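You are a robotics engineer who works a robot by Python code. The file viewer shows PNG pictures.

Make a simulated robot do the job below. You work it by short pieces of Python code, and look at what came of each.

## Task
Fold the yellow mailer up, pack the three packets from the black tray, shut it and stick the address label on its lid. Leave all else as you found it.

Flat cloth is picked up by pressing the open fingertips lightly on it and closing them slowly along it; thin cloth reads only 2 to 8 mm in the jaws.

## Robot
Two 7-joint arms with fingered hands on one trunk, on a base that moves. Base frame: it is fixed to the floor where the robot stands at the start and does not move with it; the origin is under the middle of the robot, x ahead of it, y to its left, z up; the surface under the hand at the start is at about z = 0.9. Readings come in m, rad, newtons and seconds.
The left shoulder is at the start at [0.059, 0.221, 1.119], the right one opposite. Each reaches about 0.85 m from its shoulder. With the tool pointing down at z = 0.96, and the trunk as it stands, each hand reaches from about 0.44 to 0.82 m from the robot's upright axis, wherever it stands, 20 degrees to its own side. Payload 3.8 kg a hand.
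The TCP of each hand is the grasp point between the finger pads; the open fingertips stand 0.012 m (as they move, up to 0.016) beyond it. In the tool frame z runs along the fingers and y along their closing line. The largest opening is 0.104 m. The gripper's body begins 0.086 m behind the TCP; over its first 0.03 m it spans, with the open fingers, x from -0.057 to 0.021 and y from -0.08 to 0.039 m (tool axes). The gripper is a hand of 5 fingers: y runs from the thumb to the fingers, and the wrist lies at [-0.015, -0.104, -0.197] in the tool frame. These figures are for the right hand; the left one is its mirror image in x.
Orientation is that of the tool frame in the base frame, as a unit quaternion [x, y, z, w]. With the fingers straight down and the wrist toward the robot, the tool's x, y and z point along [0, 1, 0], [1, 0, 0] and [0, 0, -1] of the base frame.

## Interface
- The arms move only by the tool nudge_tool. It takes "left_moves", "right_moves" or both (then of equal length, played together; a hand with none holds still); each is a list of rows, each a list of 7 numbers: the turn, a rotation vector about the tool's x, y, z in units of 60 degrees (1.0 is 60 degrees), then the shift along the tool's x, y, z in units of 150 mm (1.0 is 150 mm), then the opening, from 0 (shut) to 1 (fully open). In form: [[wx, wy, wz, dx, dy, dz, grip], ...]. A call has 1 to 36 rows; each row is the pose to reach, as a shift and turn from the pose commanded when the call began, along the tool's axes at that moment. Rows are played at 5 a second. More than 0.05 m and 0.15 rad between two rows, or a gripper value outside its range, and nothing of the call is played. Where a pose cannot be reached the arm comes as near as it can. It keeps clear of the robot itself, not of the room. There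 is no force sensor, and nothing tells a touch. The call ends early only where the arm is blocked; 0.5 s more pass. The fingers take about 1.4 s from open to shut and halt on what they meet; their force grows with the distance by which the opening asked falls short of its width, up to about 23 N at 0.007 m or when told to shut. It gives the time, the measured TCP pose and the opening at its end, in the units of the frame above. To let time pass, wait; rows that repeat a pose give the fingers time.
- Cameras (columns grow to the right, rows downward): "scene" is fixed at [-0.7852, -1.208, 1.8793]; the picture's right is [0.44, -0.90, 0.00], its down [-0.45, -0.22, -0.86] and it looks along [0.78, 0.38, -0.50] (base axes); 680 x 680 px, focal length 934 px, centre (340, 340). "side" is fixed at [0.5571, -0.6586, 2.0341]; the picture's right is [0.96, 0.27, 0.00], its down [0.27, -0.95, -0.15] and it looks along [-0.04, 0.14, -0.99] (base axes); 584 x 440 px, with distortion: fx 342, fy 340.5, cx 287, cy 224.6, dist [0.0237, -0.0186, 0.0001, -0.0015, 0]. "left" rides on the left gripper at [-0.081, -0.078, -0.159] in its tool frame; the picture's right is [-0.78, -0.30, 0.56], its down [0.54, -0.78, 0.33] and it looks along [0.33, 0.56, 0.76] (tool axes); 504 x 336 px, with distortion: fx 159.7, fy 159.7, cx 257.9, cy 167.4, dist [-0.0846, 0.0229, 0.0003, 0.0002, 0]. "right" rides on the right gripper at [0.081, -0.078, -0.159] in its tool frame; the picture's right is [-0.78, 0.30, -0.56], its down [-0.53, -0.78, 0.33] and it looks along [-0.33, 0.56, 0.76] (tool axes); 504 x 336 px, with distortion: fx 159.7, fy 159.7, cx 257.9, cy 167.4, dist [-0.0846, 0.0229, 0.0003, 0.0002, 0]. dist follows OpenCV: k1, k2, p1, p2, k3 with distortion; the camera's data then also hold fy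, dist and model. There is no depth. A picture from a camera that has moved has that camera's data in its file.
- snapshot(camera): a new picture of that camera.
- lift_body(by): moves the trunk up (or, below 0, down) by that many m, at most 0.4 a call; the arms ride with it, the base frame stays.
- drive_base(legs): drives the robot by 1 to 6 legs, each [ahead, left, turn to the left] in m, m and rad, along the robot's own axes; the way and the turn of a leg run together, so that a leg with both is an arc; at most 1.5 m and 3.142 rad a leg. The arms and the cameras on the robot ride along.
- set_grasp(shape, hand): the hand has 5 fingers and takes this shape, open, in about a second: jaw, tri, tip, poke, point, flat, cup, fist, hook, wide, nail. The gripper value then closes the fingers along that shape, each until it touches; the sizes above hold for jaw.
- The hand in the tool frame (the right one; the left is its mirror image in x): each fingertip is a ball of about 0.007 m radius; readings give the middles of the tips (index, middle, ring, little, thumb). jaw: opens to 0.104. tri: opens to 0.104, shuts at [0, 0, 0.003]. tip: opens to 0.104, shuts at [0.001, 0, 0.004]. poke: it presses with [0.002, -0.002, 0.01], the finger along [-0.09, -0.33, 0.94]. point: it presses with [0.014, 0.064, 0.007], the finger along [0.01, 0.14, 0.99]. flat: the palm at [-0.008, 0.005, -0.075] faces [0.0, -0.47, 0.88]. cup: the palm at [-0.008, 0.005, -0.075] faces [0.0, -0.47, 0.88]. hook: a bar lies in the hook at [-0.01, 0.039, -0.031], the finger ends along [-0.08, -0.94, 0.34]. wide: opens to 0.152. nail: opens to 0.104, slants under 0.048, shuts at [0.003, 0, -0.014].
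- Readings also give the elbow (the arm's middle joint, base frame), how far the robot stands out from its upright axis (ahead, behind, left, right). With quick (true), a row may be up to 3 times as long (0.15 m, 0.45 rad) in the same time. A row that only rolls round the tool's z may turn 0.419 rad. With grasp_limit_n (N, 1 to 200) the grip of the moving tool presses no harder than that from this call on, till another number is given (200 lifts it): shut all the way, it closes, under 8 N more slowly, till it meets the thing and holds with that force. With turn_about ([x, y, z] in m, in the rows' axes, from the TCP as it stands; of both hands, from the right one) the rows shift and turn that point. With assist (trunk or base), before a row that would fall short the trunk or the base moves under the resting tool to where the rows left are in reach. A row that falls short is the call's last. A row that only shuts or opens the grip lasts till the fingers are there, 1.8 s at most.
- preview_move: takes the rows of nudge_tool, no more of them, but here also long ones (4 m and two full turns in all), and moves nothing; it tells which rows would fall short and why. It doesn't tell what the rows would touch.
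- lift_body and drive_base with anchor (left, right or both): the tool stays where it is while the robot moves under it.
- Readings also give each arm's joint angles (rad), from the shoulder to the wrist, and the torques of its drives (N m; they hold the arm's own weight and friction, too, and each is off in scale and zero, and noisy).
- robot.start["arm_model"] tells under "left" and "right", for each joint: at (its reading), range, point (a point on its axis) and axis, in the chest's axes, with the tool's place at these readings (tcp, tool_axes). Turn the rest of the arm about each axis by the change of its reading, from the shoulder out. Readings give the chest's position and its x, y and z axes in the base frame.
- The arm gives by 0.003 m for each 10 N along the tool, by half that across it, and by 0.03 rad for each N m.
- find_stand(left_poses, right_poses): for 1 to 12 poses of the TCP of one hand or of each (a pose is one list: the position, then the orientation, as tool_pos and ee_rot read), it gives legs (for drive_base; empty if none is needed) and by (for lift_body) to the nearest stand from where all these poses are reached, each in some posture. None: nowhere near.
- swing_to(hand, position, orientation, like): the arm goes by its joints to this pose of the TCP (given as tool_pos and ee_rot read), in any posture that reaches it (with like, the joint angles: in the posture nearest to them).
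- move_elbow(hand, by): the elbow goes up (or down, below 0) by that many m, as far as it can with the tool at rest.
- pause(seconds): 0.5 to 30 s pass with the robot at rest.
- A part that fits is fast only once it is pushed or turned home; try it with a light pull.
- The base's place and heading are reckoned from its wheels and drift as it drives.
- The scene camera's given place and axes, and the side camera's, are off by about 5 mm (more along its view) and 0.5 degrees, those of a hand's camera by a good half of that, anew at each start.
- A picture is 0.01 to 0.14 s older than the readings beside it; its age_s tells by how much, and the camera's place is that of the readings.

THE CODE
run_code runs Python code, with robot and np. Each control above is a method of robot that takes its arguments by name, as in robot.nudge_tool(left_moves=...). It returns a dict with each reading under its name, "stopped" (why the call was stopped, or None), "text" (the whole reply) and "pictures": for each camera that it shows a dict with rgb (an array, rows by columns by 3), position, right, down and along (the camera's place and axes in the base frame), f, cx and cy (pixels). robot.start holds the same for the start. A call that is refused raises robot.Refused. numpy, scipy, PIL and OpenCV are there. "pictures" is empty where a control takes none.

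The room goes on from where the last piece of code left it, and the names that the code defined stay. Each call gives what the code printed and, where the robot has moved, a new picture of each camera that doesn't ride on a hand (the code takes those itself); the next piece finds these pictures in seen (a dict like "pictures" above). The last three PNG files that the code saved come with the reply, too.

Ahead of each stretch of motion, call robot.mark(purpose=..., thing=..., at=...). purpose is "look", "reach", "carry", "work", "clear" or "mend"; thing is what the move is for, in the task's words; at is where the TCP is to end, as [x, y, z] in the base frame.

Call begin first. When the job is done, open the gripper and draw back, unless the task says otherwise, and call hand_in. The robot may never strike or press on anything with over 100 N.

Request:
begin()

```text
The code runs in /workdir/runs/start0.
t: 0.0
left_tool_pos: [0.4935, -0.0629, 1.1965]
left_ee_rot: [0.707, 0.708, 0.0, -0.001]
left_gripper_width: 0.1034
left_shape: jaw
left_fingertips: [[-0.0063, 0.058, 0.0028], [0.0102, 0.0587, 0.0046], [0.0278, 0.0602, 0.0003], [0.0431, 0.057, -0.0198], [-0.0002, -0.0594, 0.0021]]
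left_joint angles: [1.969, 0.063, -0.986, 1.438, 1.03, -2.011, 1.126]
left_joint torques: [14.48, 0.94, 5.6, 0.01, -0.7, 0.27, -0.07]
left_elbow: [0.3389, 0.213, 1.2004]
right_tool_pos: [0.3633, -0.4793, 1.1274]
right_ee_rot: [0.707, 0.707, 0.001, 0.0]
right_gripper_width: 0.1036
right_shape: jaw
right_fingertips: [[0.0064, 0.0583, 0.0029], [-0.011, 0.0589, 0.0042], [-0.0284, 0.0583, 0.0003], [-0.0432, 0.0565, -0.0198], [-0.0006, -0.0585, 0.0033]]
right_joint angles: [0.314, 1.216, 0.853, 1.96, 1.388, -1.976, 0.124]
right_joint torques: [5.58, 12.03, 4.68, 0.3, -0.13, 0.83, 0.07]
right_elbow: [0.0911, -0.5033, 1.0445]
trunk travel left (down, up): [-0.2, 0.256]
robot x, y, heading: [0.0004, -0.0007, -0.005]
stands out: [0.569, 0.322, 0.295, 0.564]
chest position: [0.0214, -0.0002, 1.1264]
chest axes: [[0.9851, 0.0, -0.1721], [0.0, 1.0, 0.0001], [0.1721, -0.0001, 0.9851]]
at 0 s; pictures: scene, side
```

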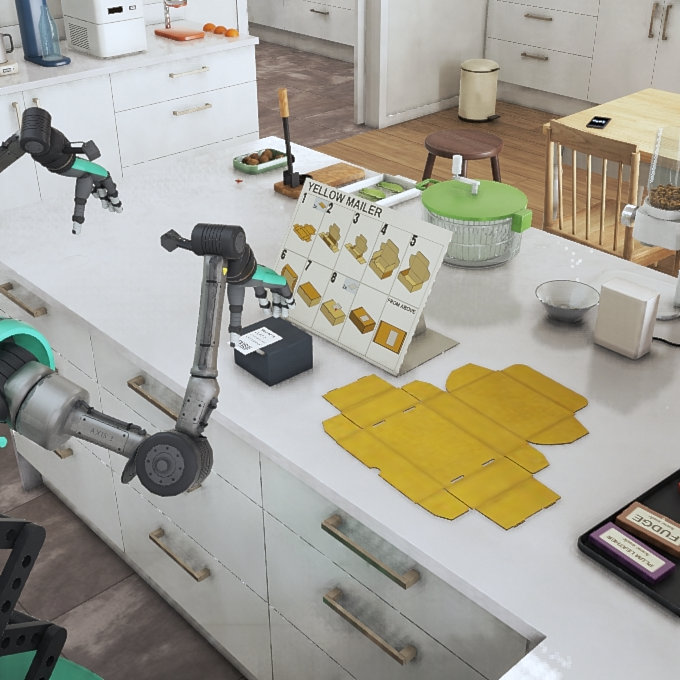

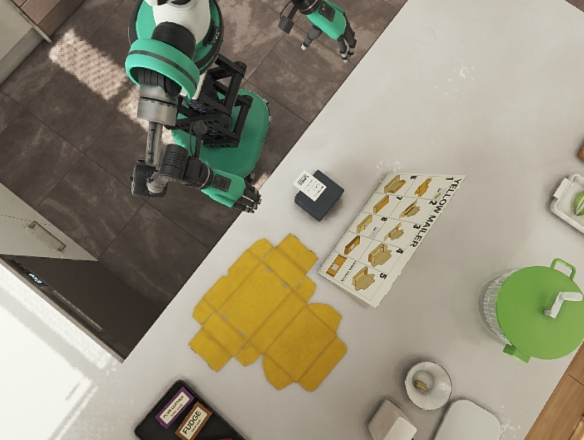

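```python
from PIL import Image
import cv2, json
print(robot.start.keys())
for k,v in robot.start.items():
    if k not in('pictures','text'): print(k, v)
P=robot.start['pictures']
for c in P:
    print(c,{k:v for k,v in P[c].items() if k!='rgb'})
def save(img,name,box=None,s=1):
    im=Image.fromarray(img)
    if box: im=im.crop(box)
    im=im.resize((int(im.width*s),int(im.height*s)),Image.LANCZOS)
    im.save(name)
save(P['scene']['rgb'],'a.png',(265,170,465,385),5)
save(P['scene']['rgb'],'b.png',(300,340,620,550),4)
save(P['side']['rgb'],'c.png',(160,150,480,420),4)
```

```text
dict_keys(['stopped', 'text', 't', 'left_tool_pos', 'left_ee_rot', 'left_gripper_width', 'left_shape', 'left_fingertips', 'left_joint angles', 'left_joint torques', 'left_elbow', 'right_tool_pos', 'right_ee_rot', 'right_gripper_width', 'right_shape', 'right_fingertips', 'right_joint angles', 'right_joint torques', 'right_elbow', 'trunk travel left (down, up)', 'robot x, y, heading', 'stands out', 'chest position', 'chest axes', 'pictures', 'arm_model'])
stopped None
t 0.0
left_tool_pos [0.4935, -0.0629, 1.1965]
left_ee_rot [0.707, 0.708, 0.0, -0.001]
left_gripper_width 0.1034
left_shape jaw
left_fingertips [[-0.0063, 0.058, 0.0028], [0.0102, 0.0587, 0.0046], [0.0278, 0.0602, 0.0003], [0.0431, 0.057, -0.0198], [-0.0002, -0.0594, 0.0021]]
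left_joint angles [1.969, 0.063, -0.986, 1.438, 1.03, -2.011, 1.126]
left_joint torques [14.48, 0.94, 5.6, 0.01, -0.7, 0.27, -0.07]
left_elbow [0.3389, 0.213, 1.2004]
right_tool_pos [0.3633, -0.4793, 1.1274]
right_ee_rot [0.707, 0.707, 0.001, 0.0]
right_gripper_width 0.1036
right_shape jaw
right_fingertips [[0.0064, 0.0583, 0.0029], [-0.011, 0.0589, 0.0042], [-0.0284, 0.0583, 0.0003], [-0.0432, 0.0565, -0.0198], [-0.0006, -0.0585, 0.0033]]
right_joint angles [0.314, 1.216, 0.853, 1.96, 1.388, -1.976, 0.124]
right_joint torques [5.58, 12.03, 4.68, 0.3, -0.13, 0.83, 0.07]
right_elbow [0.0911, -0.5033, 1.0445]
trunk travel left (down, up) [-0.2, 0.256]
robot x, y, heading [0.0004, -0.0007, -0.005]
stands out [0.569, 0.322, 0.295, 0.564]
chest position [0.0214, -0.0002, 1.1264]
chest axes [[0.9851, 0.0, -0.1721], [0.0, 1.0, 0.0001], [0.1721, -0.0001, 0.9851]]
arm_model {'left': {'at': [1.96908, 0.06318, -0.98663, 1.43902, 1.02922, -2.0101, 1.12609], 'range': [[-1.15192, 2.96706], [-0.40143, 2.56563], [-2.56563, 2.56563], [0.03491, 2.51327], [-2.86234, 2.86234], [-2.00713, 2.00713], [-3.00197, 3.00197]], 'point': [[0.0397, 0.1522, 0.0002], [0.0397, 0.2213, 0.0002], [0.1203, 0.2268, 0.0341], [0.3034, 0.2151, 0.1289], [0.3265, 0.1344, 0.1986], [0.3169, -0.0478, 0.3269], [0.357, -0.0477, 0.2893]], 'axis': [[0.0, -1.0, 0.0001], [-0.388, 0.0001, 0.9216], [-0.9198, -0.0631, -0.3872], [0.3557, -0.5505, -0.7552], [0.0432, 0.8169, -0.5752], [-0.6167, -0.4311, -0.6587], [-0.7298, -0.0006, 0.6837]], 'slides': [False, False, False, False, False, False, False], 'tcp': [0.4536, -0.0627, 0.1504], 'tool_axes': [[-0.0011, 1.0, -0.0003], [0.9852, 0.0012, 0.1714], [0.1714, -0.0001, -0.9852]]}, 'right': {'at': [0.31451, 1.21649, 0.85399, 1.95931, 1.38823, -1.97641, 0.12357], 'range': [[-1.15192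, 2.96706], [-0.40143, 2.56563], [-2.56563, 2.56563], [0.03491, 2.51327], [-2.86234, 2.86234], [-2.00713, 2.00713], [-3.00197, 3.00197]], 'point': [[0.0397, -0.1519, 0.0002], [0.0397, -0.2209, 0.0003], [0.0491, -0.3031, -0.0286], [0.0831, -0.5026, -0.0701], [0.1257, -0.5193, 0.0288], [0.2003, -0.494, 0.2375], [0.2405, -0.494, 0.1999]], 'axis': [[0.0, -1.0, 0.0001], [-0.9508, 0.0, -0.3097], [0.1074, -0.9379, -0.3298], [-0.9077, -0.2279, 0.3524], [0.3347, 0.1133, 0.9355], [0.0841, -0.9924, 0.0901], [0.7303, -0.0002, -0.6832]], 'slides': [False, False, False, False, False, False, False], 'tcp': [0.3372, -0.479, 0.0611], 'tool_axes': [[0.0001, 1.0, -0.0001], [0.9851, 0.0, 0.1721], [0.1721, -0.0002, -0.9851]]}}
scene {'position': array([-0.7852, -1.208 ,  1.8793]), 'right': array([ 0.4357, -0.9001,  0.    ]), 'down': array([-0.4545, -0.22  , -0.8632]), 'along': array([ 0.777 ,  0.3761, -0.5049]), 'f': 934.1, 'cx': 340.0, 'cy': 340.0, 'age_s': 0.042}
right {'position': array([ 0.286 , -0.3973,  1.2866]), 'right': array([ 0.2966, -0.7762,  0.5564]), 'down': array([-0.7771, -0.5348, -0.332 ]), 'along': array([ 0.5552, -0.3338, -0.7618]), 'f': 159.7, 'cx': 257.9, 'cy': 167.4, 'fy': 159.7, 'dist': array([-0.0846,  0.0229,  0.0003,  0.0002,  0.    ]), 'model': 'radial', 'age_s': 0.032}
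left {'position': array([ 0.4141, -0.1437,  1.355 ]), 'right': array([-0.2947, -0.777 , -0.5561]), 'down': array([-0.7782,  0.533 , -0.3322]), 'along': array([ 0.5545,  0.3349, -0.7618]), 'f': 159.7, 'cx': 257.9, 'cy': 167.4, 'fy': 159.7, 'dist': array([-0.0846,  0.0229,  0.0003,  0.0002,  0.    ]), 'model': 'radial', 'age_s': 0.018}
side {'position': array([ 0.5571, -0.6586,  2.0341]), 'right': array([0.9623, 0.2719, 0.    ]), 'down': array([ 0.2689, -0.9517, -0.1478]), 'along': array([-0.0402,  0.1422, -0.989 ]), 'f': 342.0, 'cx': 287.0, 'cy': 224.6, 'fy': 340.5, 'dist': array([ 0.0237, -0.0186,  0.0001, -0.0015,  0.    ]), 'model': 'radial', 'age_s': 0.033}
at 0 s; pictures: a.png, b.png, c.png
```

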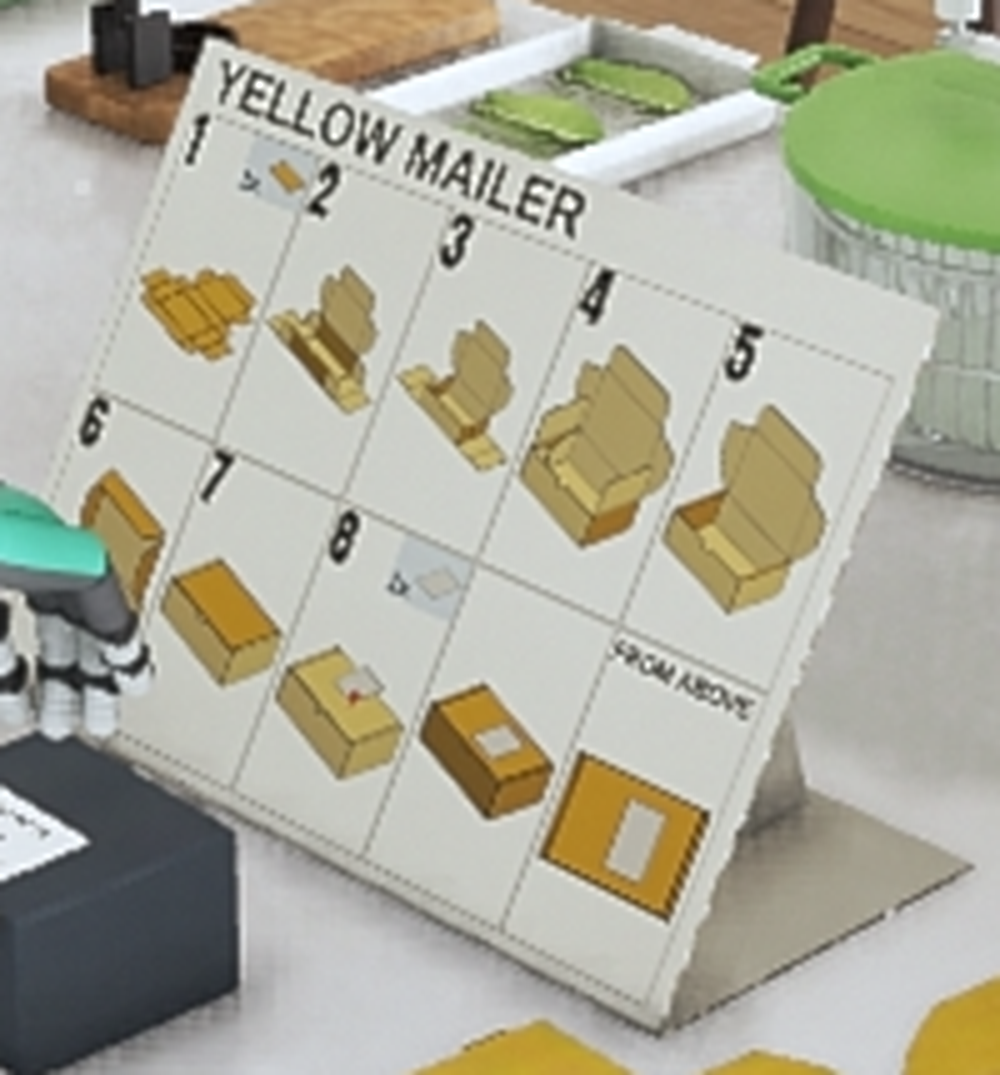

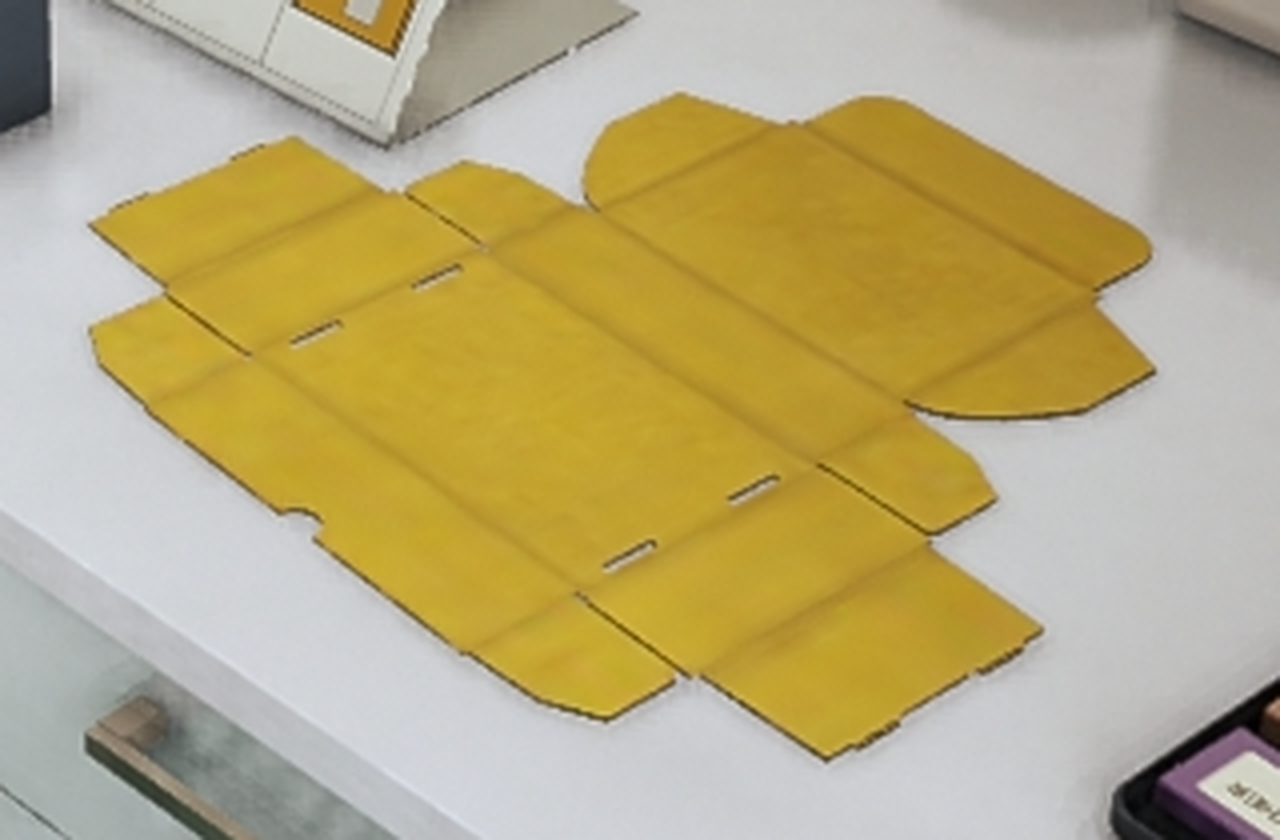

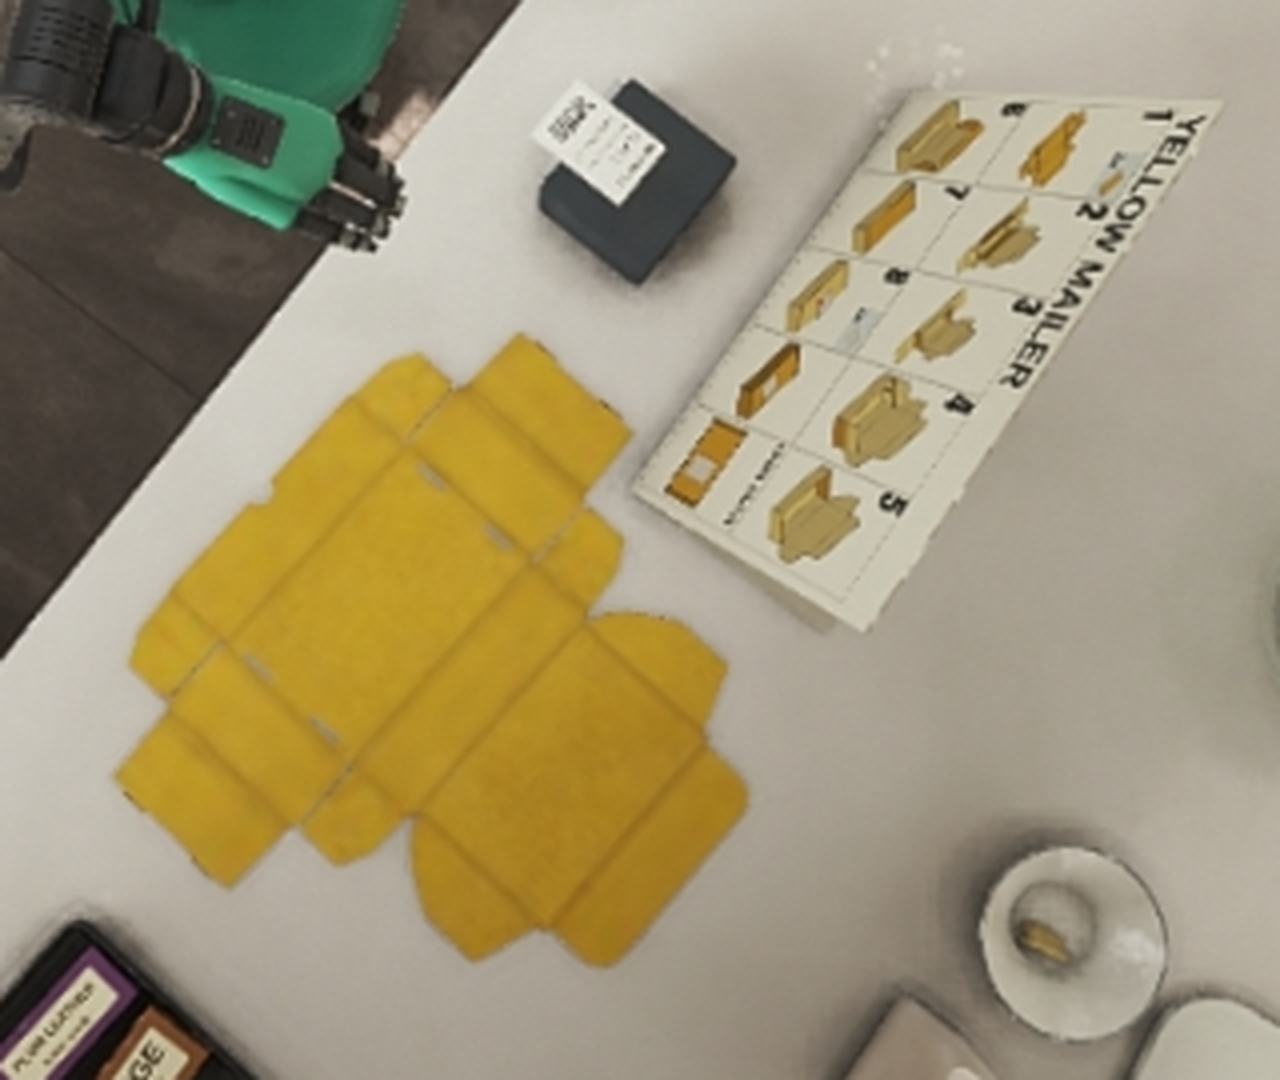

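```python
from scipy.spatial.transform import Rotation as Rot
np.set_printoptions(precision=4,suppress=True,linewidth=160)
def camK(c):
    K=np.array([[c['f'],0,c['cx']],[0,c.get('fy',c['f']),c['cy']],[0,0,1.]])
    d=np.array(c.get('dist',np.zeros(5)),float)
    R=np.array([c['right'],c['down'],c['along']],float)
    return K,d,R,np.array(c['position'],float)
def proj(c,X):
    K,d,R,p=camK(c)
    X=np.asarray(X,float); sh=X.shape[:-1]
    Y=(X.reshape(-1,3)-p)@R.T
    x=Y[:,0]/Y[:,2]; y=Y[:,1]/Y[:,2]; r2=x*x+y*y
    f=1+d[0]*r2+d[1]*r2*r2+d[4]*r2**3
    xd=x*f+2*d[2]*x*y+d[3]*(r2+2*x*x); yd=y*f+d[2]*(r2+2*y*y)+2*d[3]*x*y
    uv=np.stack([K[0,0]*xd+K[0,2],K[1,1]*yd+K[1,2]],1)
    uv[Y[:,2]<=0.005]=-1e4
    return uv.reshape(sh+(2,))
def ray(c,uv):
    K,d,R,p=camK(c)
    n=cv2.undistortPointsIter(np.array(uv,float).reshape(-1,1,2),K,d,None,None,(cv2.TERM_CRITERIA_COUNT|cv2.TERM_CRITERIA_EPS,100,1e-9)).reshape(-1,2)
    v=np.c_[n,np.ones(len(n))]@R
    v/=np.linalg.norm(v,axis=1)[:,None]
    return p,(v[0] if np.ndim(uv)==1 else v)
def onz(c,uv,z):
    p,v=ray(c,uv)
    t=(z-p[2])/v[...,2]
    return p+v*np.asarray(t)[...,None]
def tri(*obs):
    A=np.zeros((3,3));b=np.zeros(3);L=[]
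    for c,uv in obs:
        p,v=ray(c,uv); M=np.eye(3)-np.outer(v,v);A+=M;b+=M@p;L.append((M,p))
    X=np.linalg.solve(A,b)
    return X,[round(float(np.linalg.norm(M@(X-p))),4) for M,p in L]
sc=P['scene'];sd=P['side']
# corresponding corners
bs=lambda x,y:(300+x/4-.5,340+y/4-.5)
cs=lambda x,y:(160+x/4-.5,150+y/4-.5)
pairs=[((89,224),(521,333)),((295,137),(634,431)),((1044,630),(230,888)),((828,759),(114,774)),((1156,372),(476,963)),((680,93),(728,664)),((608,720),(130,666)),((997,498),(341,865)),((90,329),(418,353)),((579,594),(223,641)),((818,464),(351,767)),((486,246),(533,560)),((251,355),(408,441))]
for a,b in pairs:
    print(tri((sc,bs(*a)),(sd,cs(*b))))
Image.fromarray(P['right']['rgb']).resize((1008,672),Image.LANCZOS).save('a.png')
Image.fromarray(P['left']['rgb']).resize((1008,672),Image.LANCZOS).save('b.png')
save(P['side']['rgb'],'c.png',None,2.2)
```

```text
(array([ 0.5298, -0.5252,  0.8918]), [0.007, 0.007])
(array([ 0.6432, -0.5802,  0.8908]), [0.0084, 0.0084])
(array([ 0.4283, -1.0117,  0.8949]), [0.0052, 0.0052])
(array([ 0.314 , -0.955 ,  0.8964]), [0.0064, 0.0064])
(array([ 0.6301, -1.0127,  0.8919]), [0.0038, 0.0038])
(array([ 0.7648, -0.7402,  0.8906]), [0.0062, 0.0062])
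(array([ 0.2996, -0.8712,  0.8959]), [0.0055, 0.0055])
(array([ 0.5073, -0.9719,  0.8933]), [0.0048, 0.0048])
(array([ 0.4515, -0.5652,  0.8931]), [0.0071, 0.0071])
(array([ 0.3661, -0.8333,  0.8965]), [0.0066, 0.0066])
(array([ 0.4933, -0.8974,  0.8965]), [0.0045, 0.0045])
(array([ 0.5902, -0.7037,  0.894 ]), [0.0069, 0.0069])
(array([ 0.4645, -0.6389,  0.8929]), [0.0079, 0.0079])
at 0 s; pictures: a.png, b.png, c.png
```

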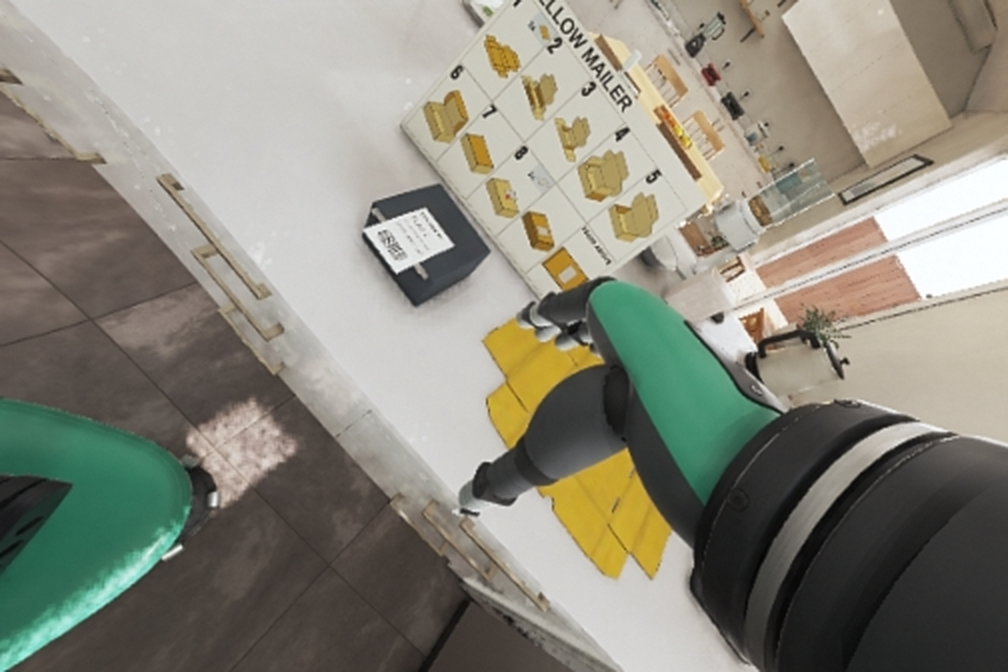

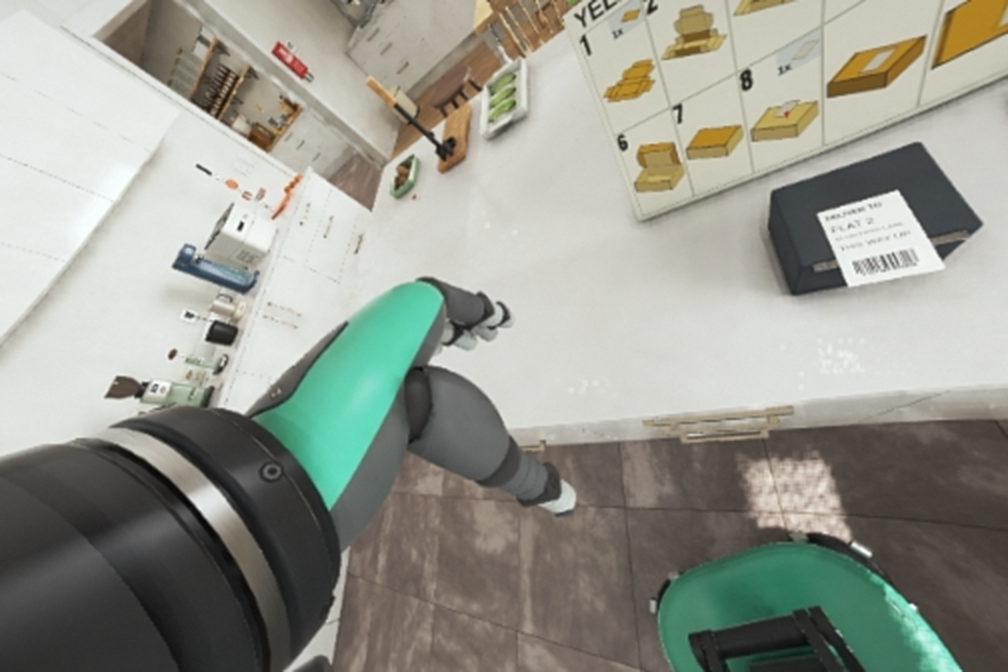

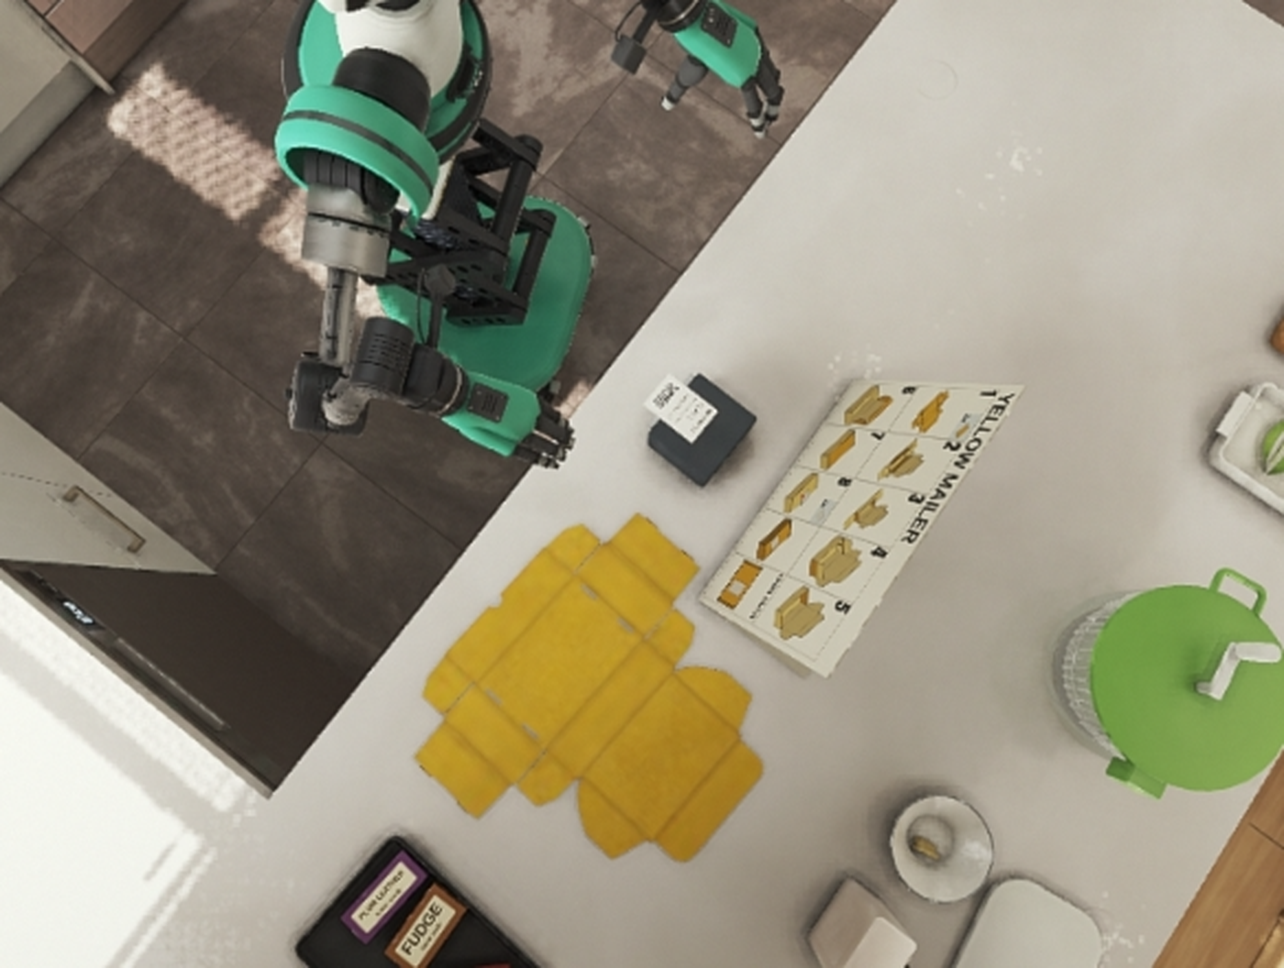

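```python
from PIL import ImageDraw
def rect(c,o,ex,ey,xr,yr,z,res=0.001,grid=0.05,name=None,img=None):
    # picture: up = +ex, left = +ey
    xs=np.arange(xr[1],xr[0],-res); ys=np.arange(yr[1],yr[0],-res)
    XX,YY=np.meshgrid(xs,ys,indexing='ij')
    W=np.array([o[0],o[1],z])+XX[...,None]*np.array(ex)+YY[...,None]*np.array(ey)
    uv=proj(c,W).astype(np.float32)
    im=cv2.remap(c['rgb'] if img is None else img,uv[...,0],uv[...,1],cv2.INTER_CUBIC)
    im=Image.fromarray(im); d=ImageDraw.Draw(im,'RGBA')
    if grid:
        for x in np.arange(np.ceil(xr[0]/grid)*grid,xr[1],grid):
            r=(xr[1]-x)/res; d.line([(0,r),(im.width,r)],fill=(0,0,255,60)); d.text((2,r),'%.2f'%x,fill=(255,0,0,255))
        for y in np.arange(np.ceil(yr[0]/grid)*grid,yr[1],grid):
            q=(yr[1]-y)/res; d.line([(q,0),(q,im.height)],fill=(0,0,255,60)); d.text((q+2,2),'%.2f'%y,fill=(255,0,0,255))
    if name: im.save(name)
    return im
for uv in [(273,797),(895,0),(0,562)]:
    print(onz(sd,(uv[0]/2.2,uv[1]/2.2),0.895))
for uv in [(546,638),(0,258),(500,680)]:
    print(onz(sc,uv,0.895))
rect(sd,(0,0),(1,0,0),(0,1,0),(-0.5,1.2),(-1.5,0.3),0.895,0.0016,0.1,'a.png')
rect(sc,(0,0),(1,0,0),(0,1,0),(-0.5,1.2),(-1.5,0.3),0.895,0.0016,0.1,'b.png')
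```

```text
[ 0.137  -1.0584  0.895 ]
[0.7095 0.4408 0.895 ]
[-0.3688 -0.8504  0.895 ]
[ 0.1333 -1.0725  0.895 ]
[0.7248 0.4505 0.895 ]
[ 0.0394 -1.0375  0.895 ]
at 0 s; pictures: a.png, b.png
```

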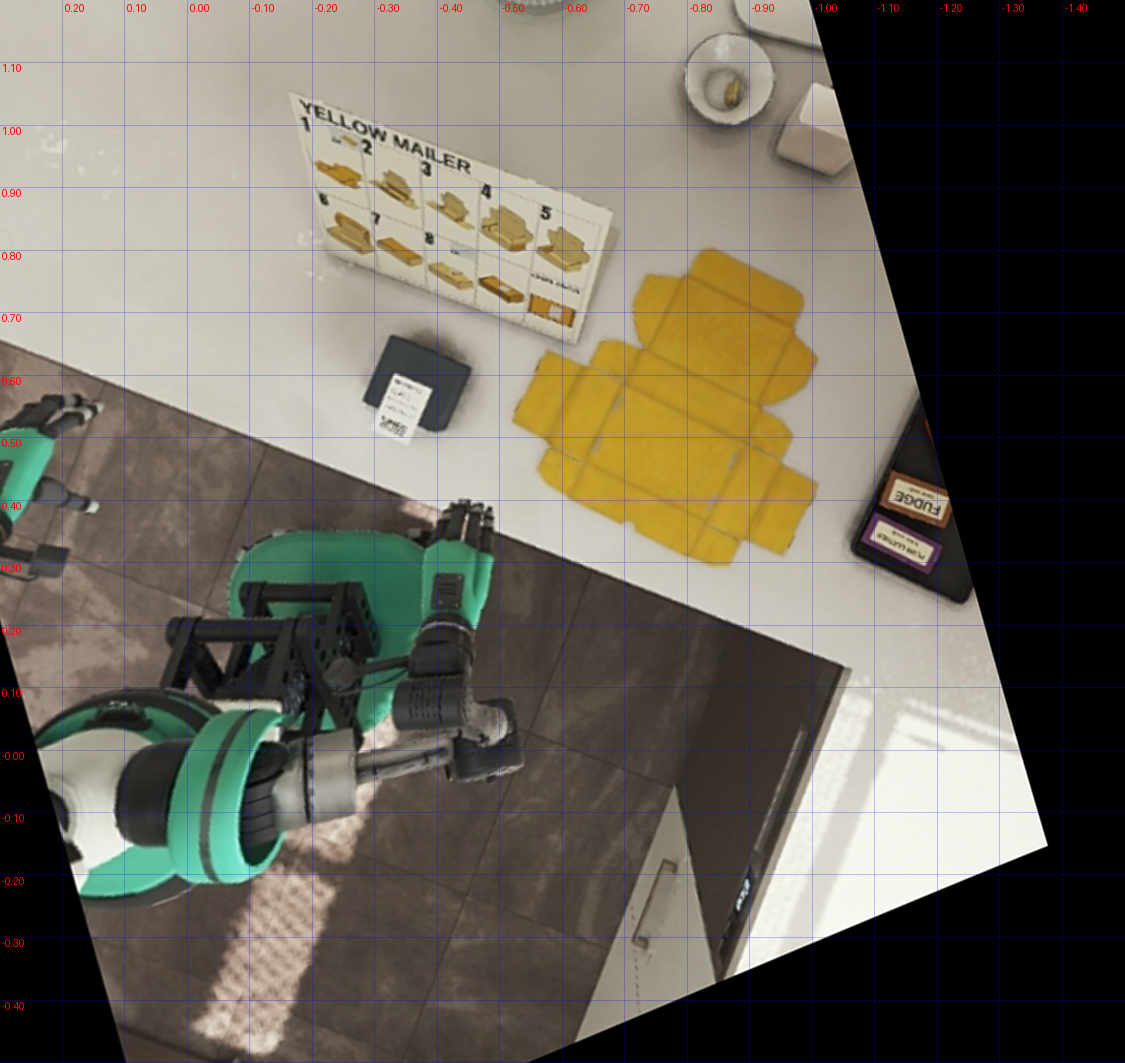

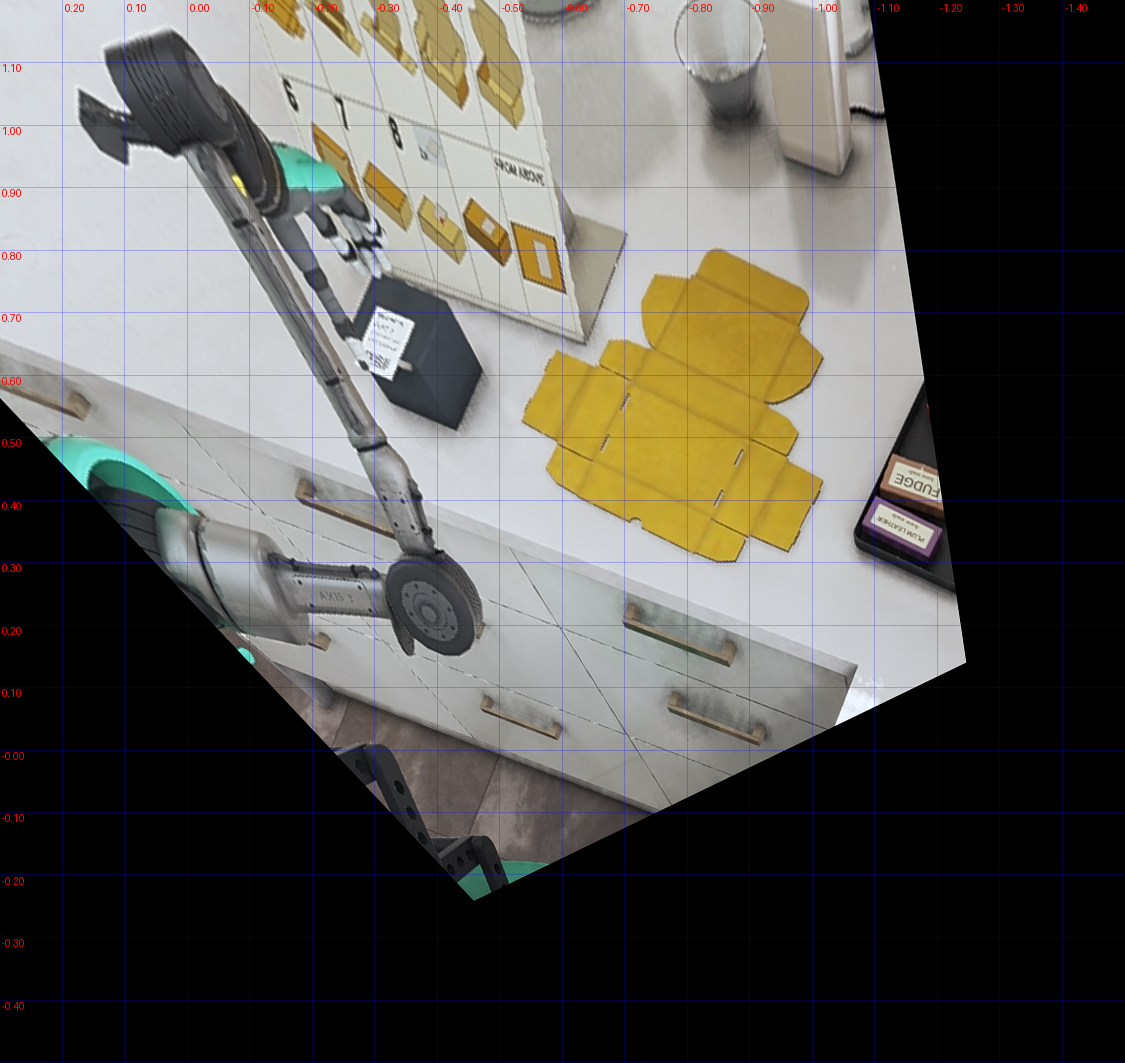

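```python
th=np.radians(-26.8); ex=np.array([np.cos(th),np.sin(th),0]); ey=np.array([-np.sin(th),np.cos(th),0])
o=np.array([0.4785,-0.768])
rect(sd,o,ex,ey,(-0.22,0.36),(-0.3,0.3),0.897,0.0005,0.02,'a.png')
rect(sc,o,ex,ey,(-0.22,0.36),(-0.3,0.3),0.897,0.0005,0.02,'b.png')
for s in ['left','right']:
    print(s)
```

```text
left
right
at 0 s; pictures: a.png, b.png
```

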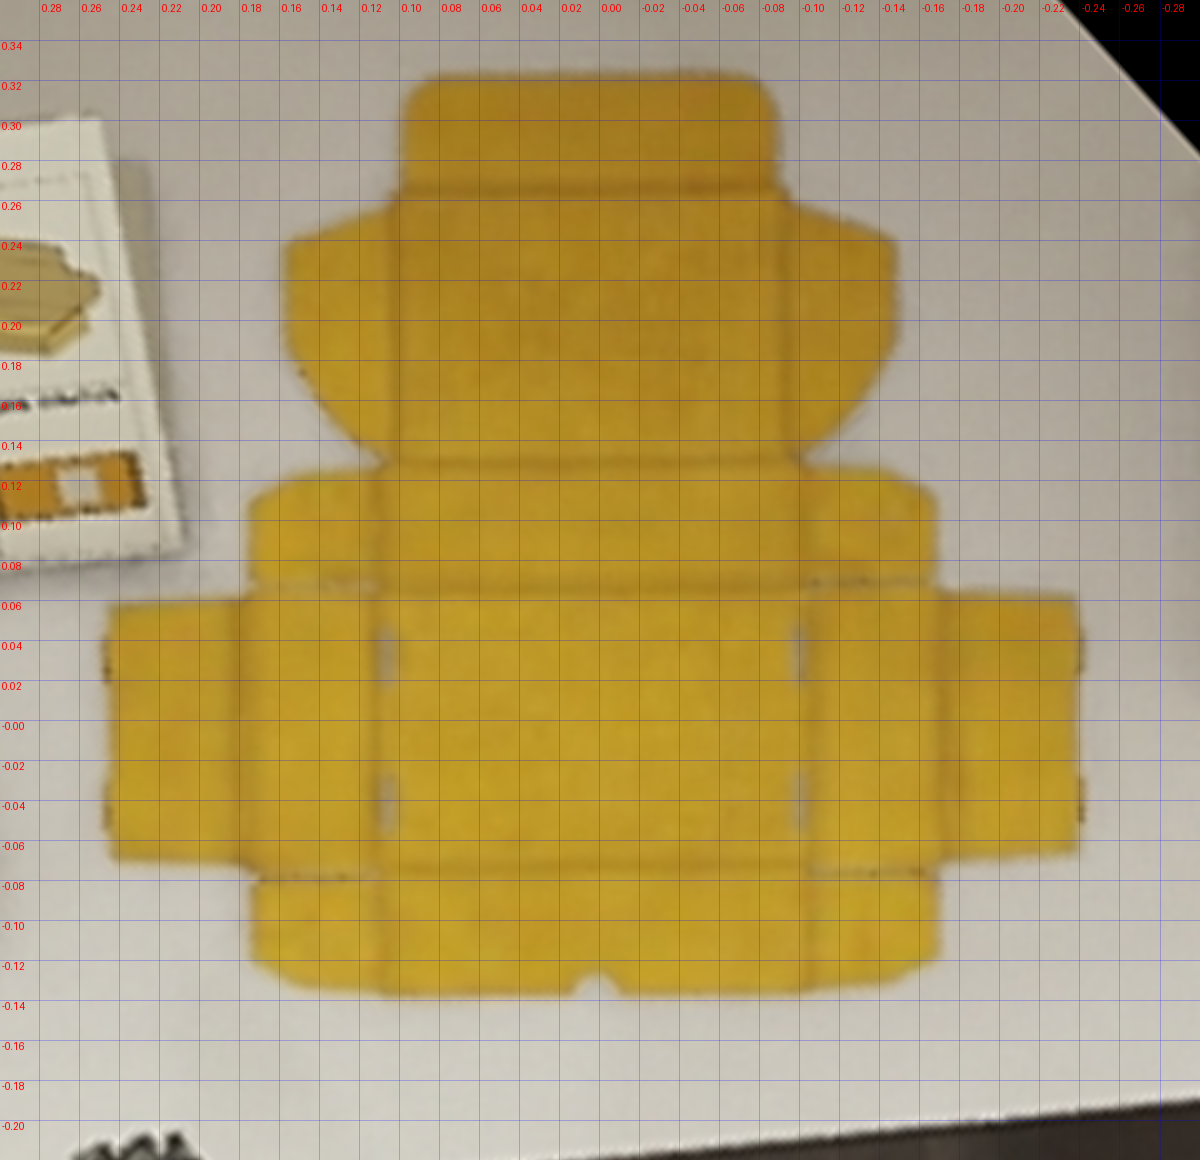

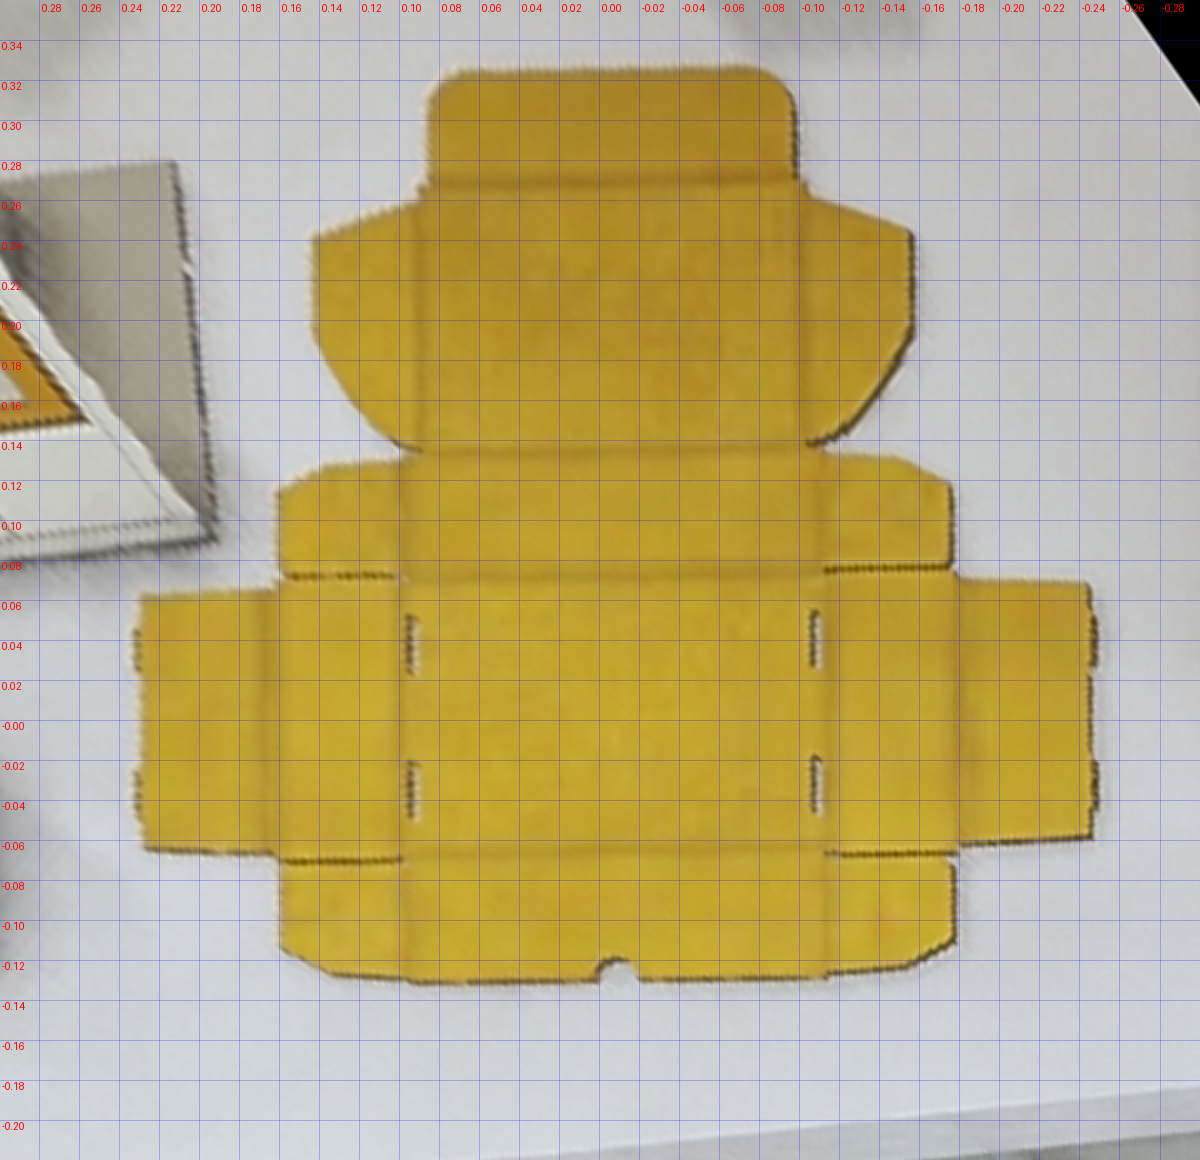

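```python
AM=robot.start['arm_model']
def rotm(a,t):
    a=np.asarray(a,float);a=a/np.linalg.norm(a)
    K=np.array([[0,-a[2],a[1]],[a[2],0,-a[0]],[-a[1],a[0],0]])
    return np.eye(3)+np.sin(t)*K+(1-np.cos(t))*K@K
def ortho(R):
    u,s,v=np.linalg.svd(R);return u@v
AMn={h:dict(at=np.array(m['at']),rng=np.array(m['range']),pt=np.array(m['point']),ax=np.array(m['axis'])/np.linalg.norm(m['axis'],axis=1)[:,None],tcp=np.array(m['tcp']),R=ortho(np.array(m['tool_axes']).T)) for h,m in AM.items()}
def fk(h,q):
    m=AMn[h];R=np.eye(3);t=np.zeros(3);pts=[];axs=[]
    for i in range(7):
        pts.append(R@m['pt'][i]+t);axs.append(R@m['ax'][i])
        Ri=rotm(m['ax'][i],q[i]-m['at'][i]);ti=m['pt'][i]-Ri@m['pt'][i]
        t=R@ti+t;R=R@Ri
    return R@m['tcp']+t,R@m['R'],np.array(pts),np.array(axs)
def ik(h,p,R,q0,it=60,margin=0.03):
    m=AMn[h];q=np.array(q0,float);lo=m['rng'][:,0]+margin;hi=m['rng'][:,1]-margin
    for k in range(it):
        pp,RR,pts,axs=fk(h,q)
        e=np.r_[p-pp,0.25*Rot.from_matrix(R@RR.T).as_rotvec()]
        if np.linalg.norm(e)<2e-4:break
        J=np.r_[np.cross(axs,pp-pts).T,0.25*axs.T]
        act=np.ones(7)
        for _ in range(3):
            Ja=J*act
            dq=Ja.T@np.linalg.solve(Ja@Ja.T+1e-4*np.eye(6),e)
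            bad=((q<=lo+1e-6)&(dq<0))|((q>=hi-1e-6)&(dq>0))
            if not bad.any():break
            act[bad]=0
        n=np.abs(dq).max()
        if n>0.3:dq*=0.3/n
        q=np.clip(q+dq,lo,hi)
    return q,np.linalg.norm(e)
S=robot.start
Cp=np.array(S['chest position']);CR=np.array(S['chest axes']).T
for h in ['left','right']:
    p,R,pts,axs=fk(h,S[h+'_joint angles']);print(Cp+CR@p,S[h+'_tool_pos']); print(Cp+pts@CR.T)
    print('in tool',(pts-p)@R)
R0=np.array([[0,1,0],[1,0,0],[0,0,-1.]])
def Rd(yaw=0,pitch=0,roll=0):
    # yaw about up; pitch>0: fingers swing toward tool +y (wrist goes down); roll about the horizontal finger direction
    return rotm([0,0,1],np.radians(yaw))@rotm([1,0,0],np.radians(roll))@rotm([0,1,0],-np.radians(pitch))@R0
seeds=[np.array(S['right_joint angles']),np.array([0.8,0.6,0.5,1.5,1.0,-1.2,0]),np.array([1.2,0.8,1.0,1.0,1.0,-1.,0.5])]
for dz in [0,0.12,0.24]:
  for pitch in [0,30]:
    print('dz',dz,'pitch',pitch)
    for x in [0.45,0.6,0.75,0.9]:
        line=''
        for y in [0.1,0,-0.12,-0.25,-0.4]:
            for yaw in [-90,-45,0,45,90,135]:
                p=CR.T@(np.array([x,y,0.91])-Cp-[0,0,dz]);R=CR.T@Rd(yaw,pitch)
                ok=any(ik('right',p,R,s,30)[1]<2e-3 for s in seeds[:2])
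                line+='#' if ok else '.'
            line+=' '
        print(x,line)
```

```text
[ 0.4941 -0.0628  1.1965] [0.4935, -0.0629, 1.1965]
[[ 0.0605  0.152   1.1198]
 [ 0.0605  0.2211  1.1198]
 [ 0.1458  0.2266  1.1393]
 [ 0.3425  0.2148  1.2012]
 [ 0.3773  0.1342  1.2659]
 [ 0.3901 -0.0479  1.3941]
 [ 0.423  -0.0478  1.3501]]
in tool [[ 0.2155 -0.433   0.0777]
 [ 0.2846 -0.4329  0.0777]
 [ 0.2899 -0.3477  0.058 ]
 [ 0.2778 -0.1511 -0.0044]
 [ 0.1971 -0.1166 -0.0692]
 [ 0.015  -0.1044 -0.1973]
 [ 0.0151 -0.0713 -0.1534]]
[ 0.3643 -0.479   1.128 ] [0.3633, -0.4793, 1.1274]
[[ 0.0605 -0.1521  1.1197]
 [ 0.0606 -0.2211  1.1198]
 [ 0.0648 -0.3033  1.0897]
 [ 0.0912 -0.5027  1.0428]
 [ 0.1503 -0.5194  1.1328]
 [ 0.2599 -0.494   1.3255]
 [ 0.293  -0.494   1.2815]]
in tool [[ 0.3269 -0.3037  0.0085]
 [ 0.2579 -0.3037  0.0085]
 [ 0.1757 -0.2994  0.0386]
 [-0.0237 -0.273   0.0854]
 [-0.0404 -0.214  -0.0046]
 [-0.015  -0.1045 -0.1973]
 [-0.015  -0.0714 -0.1534]]
dz 0 pitch 0
0.45 ..#### ..#### .##### ###### ###### 
0.6 .####. #####. .##### #####. #####. 
0.75 ...... ..#... ..#... .##... .##... 
0.9 ...... ...... ...... ...... ...... 
dz 0 pitch 30
0.45 ..#### .##### .#.### ##.### #####. 
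0.6 ..###. .####. .####. #####. ####.. 
0.75 ..##.. ..##.. .###.. .###.. .##... 
0.9 ...... ...... ...... ...... ...... 
dz 0.12 pitch 0
0.45 ###### ###### ###### ###### ###### 
0.6 .####. .####. #####. #####. ####.. 
0.75 ...... ...... ..#... .##... ...... 
0.9 ...... ...... ...... ...... ...... 
dz 0.12 pitch 30
0.45 ..#### .##### ###### ###### #####. 
0.6 ..###. .####. .####. ####.. ####.. 
0.75 ..#... ..##.. ..##.. .##... .##... 
0.9 ...... ...... ...... ...... ...... 
dz 0.24 pitch 0
0.45 .##### ###### ###### ###### ###### 
0.6 ..##.. .####. #####. #####. ####.. 
0.75 ...... ...... ...... ...... ...... 
0.9 ...... ...... ...... ...... ...... 
dz 0.24 pitch 30
0.45 ..###. .####. #####. #####. ####.. 
0.6 ..##.. .###.. .###.. .###.. ####.. 
0.75 ...... ...... ..#... ..#... ...... 
0.9 ...... ...... ...... ...... ......
at 0 s; pictures: none, as the robot has not moved
```

```python
tgt=o-0.605*ex[:2]; phi=th-(-0.005)
d=rotm([0,0,1],0.005)[:2,:2]@(tgt-np.array([0.0004,-0.0007]))
M=np.array([[np.sin(phi),-(1-np.cos(phi))],[1-np.cos(phi),np.sin(phi)]])/phi
al=np.linalg.solve(M,d);print(tgt,al,phi)
n=np.array([0.934,-0.357])
for s in np.linspace(0.1,1,10):
    ph=phi*s;Ms=np.array([[np.sin(ph),-(1-np.cos(ph))],[1-np.cos(ph),np.sin(ph)]])/phi
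    pp=Ms@al;print(round(s,1),pp,round(0.506-pp@n,3),round(np.degrees(ph)+20.9,1))
robot.mark(purpose='reach',thing='yellow mailer',at=[float(tgt[0]+0.49*ex[0]-0.06*ey[0]),float(tgt[1]+0.49*ex[1]-0.06*ey[1]),1.2])
r=robot.drive_base(legs=[[float(al[0]),float(al[1]),float(phi)]]);print(r['text'])
r=robot.lift_body(by=0.1);print(r['text'])
```

```text
[-0.0615 -0.4952] [ 0.0561 -0.4997] -0.4627482395344803
0.1 [ 0.0045 -0.0501] 0.484 18.2
0.2 [ 0.0066 -0.1003] 0.464 15.6
0.3 [ 0.0064 -0.1506] 0.446 12.9
0.4 [ 0.0039 -0.2008] 0.431 10.3
0.5 [-0.001  -0.2509] 0.417 7.6
0.6 [-0.0081 -0.3006] 0.406 5.0
0.7 [-0.0176 -0.35  ] 0.397 2.3
0.8 [-0.0293 -0.3989] 0.391 -0.3
0.9 [-0.0433 -0.4472] 0.387 -3.0
1.0 [-0.0594 -0.4948] 0.385 -5.6
t: 3.7
left_tool_pos: [0.3541, -0.7774, 1.1959]
left_ee_rot: [0.849, 0.528, -0.001, -0.001]
left_gripper_width: 0.1034
left_shape: jaw
left_fingertips: [[-0.0063, 0.058, 0.0028], [0.0102, 0.0587, 0.0046], [0.0278, 0.0602, 0.0003], [0.0431, 0.057, -0.0198], [-0.0002, -0.0594, 0.0021]]
left_joint angles: [1.969, 0.063, -0.986, 1.44, 1.03, -2.011, 1.126]
left_joint torques: [13.52, 1.62, 5.38, 0.02, -0.79, 0.38, -0.1]
left_elbow: [0.3426, -0.4592, 1.1991]
right_tool_pos: [0.0531, -1.0923, 1.1272]
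right_ee_rot: [0.849, 0.528, 0.001, 0.001]
right_gripper_width: 0.1036
right_shape: jaw
right_fingertips: [[0.0064, 0.0583, 0.0029], [-0.011, 0.0589, 0.0042], [-0.0284, 0.0583, 0.0003], [-0.0432, 0.0565, -0.0198], [-0.0006, -0.0585, 0.0033]]
right_joint angles: [0.314, 1.216, 0.853, 1.96, 1.388, -1.977, 0.124]
right_joint torques: [5.51, 12.06, 4.62, 0.29, -0.11, 0.83, 0.02]
right_elbow: [-0.2022, -0.9907, 1.0398]
trunk travel left (down, up): [-0.2, 0.256]
robot x, y, heading: [-0.0611, -0.5012, -0.457]
stands out: [0.569, 0.359, 0.339, 0.565]
chest position: [-0.0429, -0.5111, 1.1259]
chest axes: [[0.8834, -0.4359, -0.172], [0.4426, 0.8967, 0.0007], [0.1539, -0.0768, 0.9851]]
t: 5.6
left_tool_pos: [0.3548, -0.7759, 1.2949]
left_ee_rot: [0.849, 0.529, -0.001, -0.003]
left_gripper_width: 0.1034
left_shape: jaw
left_fingertips: [[-0.0063, 0.058, 0.0028], [0.0102, 0.0587, 0.0046], [0.0278, 0.0602, 0.0003], [0.0431, 0.057, -0.0198], [-0.0002, -0.0594, 0.0021]]
left_joint angles: [1.791, -0.002, -0.906, 1.335, 0.873, -2.005, 1.004]
left_joint torques: [14.79, 0.77, 5.24, 1.47, -0.5, 0.3, -0.07]
left_elbow: [0.306, -0.4643, 1.2853]
right_tool_pos: [0.055, -1.0911, 1.2274]
right_ee_rot: [0.849, 0.529, -0.002, 0.001]
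right_gripper_width: 0.1036
right_shape: jaw
right_fingertips: [[0.0064, 0.0583, 0.0029], [-0.011, 0.0589, 0.0042], [-0.0284, 0.0583, 0.0003], [-0.0432, 0.0565, -0.0198], [-0.0006, -0.0585, 0.0033]]
right_joint angles: [0.442, 1.175, 0.611, 1.908, 1.286, -1.977, 0.101]
right_joint torques: [7.26, 11.55, 4.39, 0.46, -0.04, 0.79, 0.06]
right_elbow: [-0.2017, -0.9826, 1.143]
trunk travel left (down, up): [-0.3, 0.156]
robot x, y, heading: [-0.061, -0.501, -0.457]
stands out: [0.57, 0.359, 0.339, 0.56]
chest position: [-0.0688, -0.4976, 1.2273]
chest axes: [[0.8947, -0.4414, -0.0682], [0.4424, 0.8968, 0.0001], [0.0611, -0.0302, 0.9977]]
at 6 s; pictures: scene, side
```

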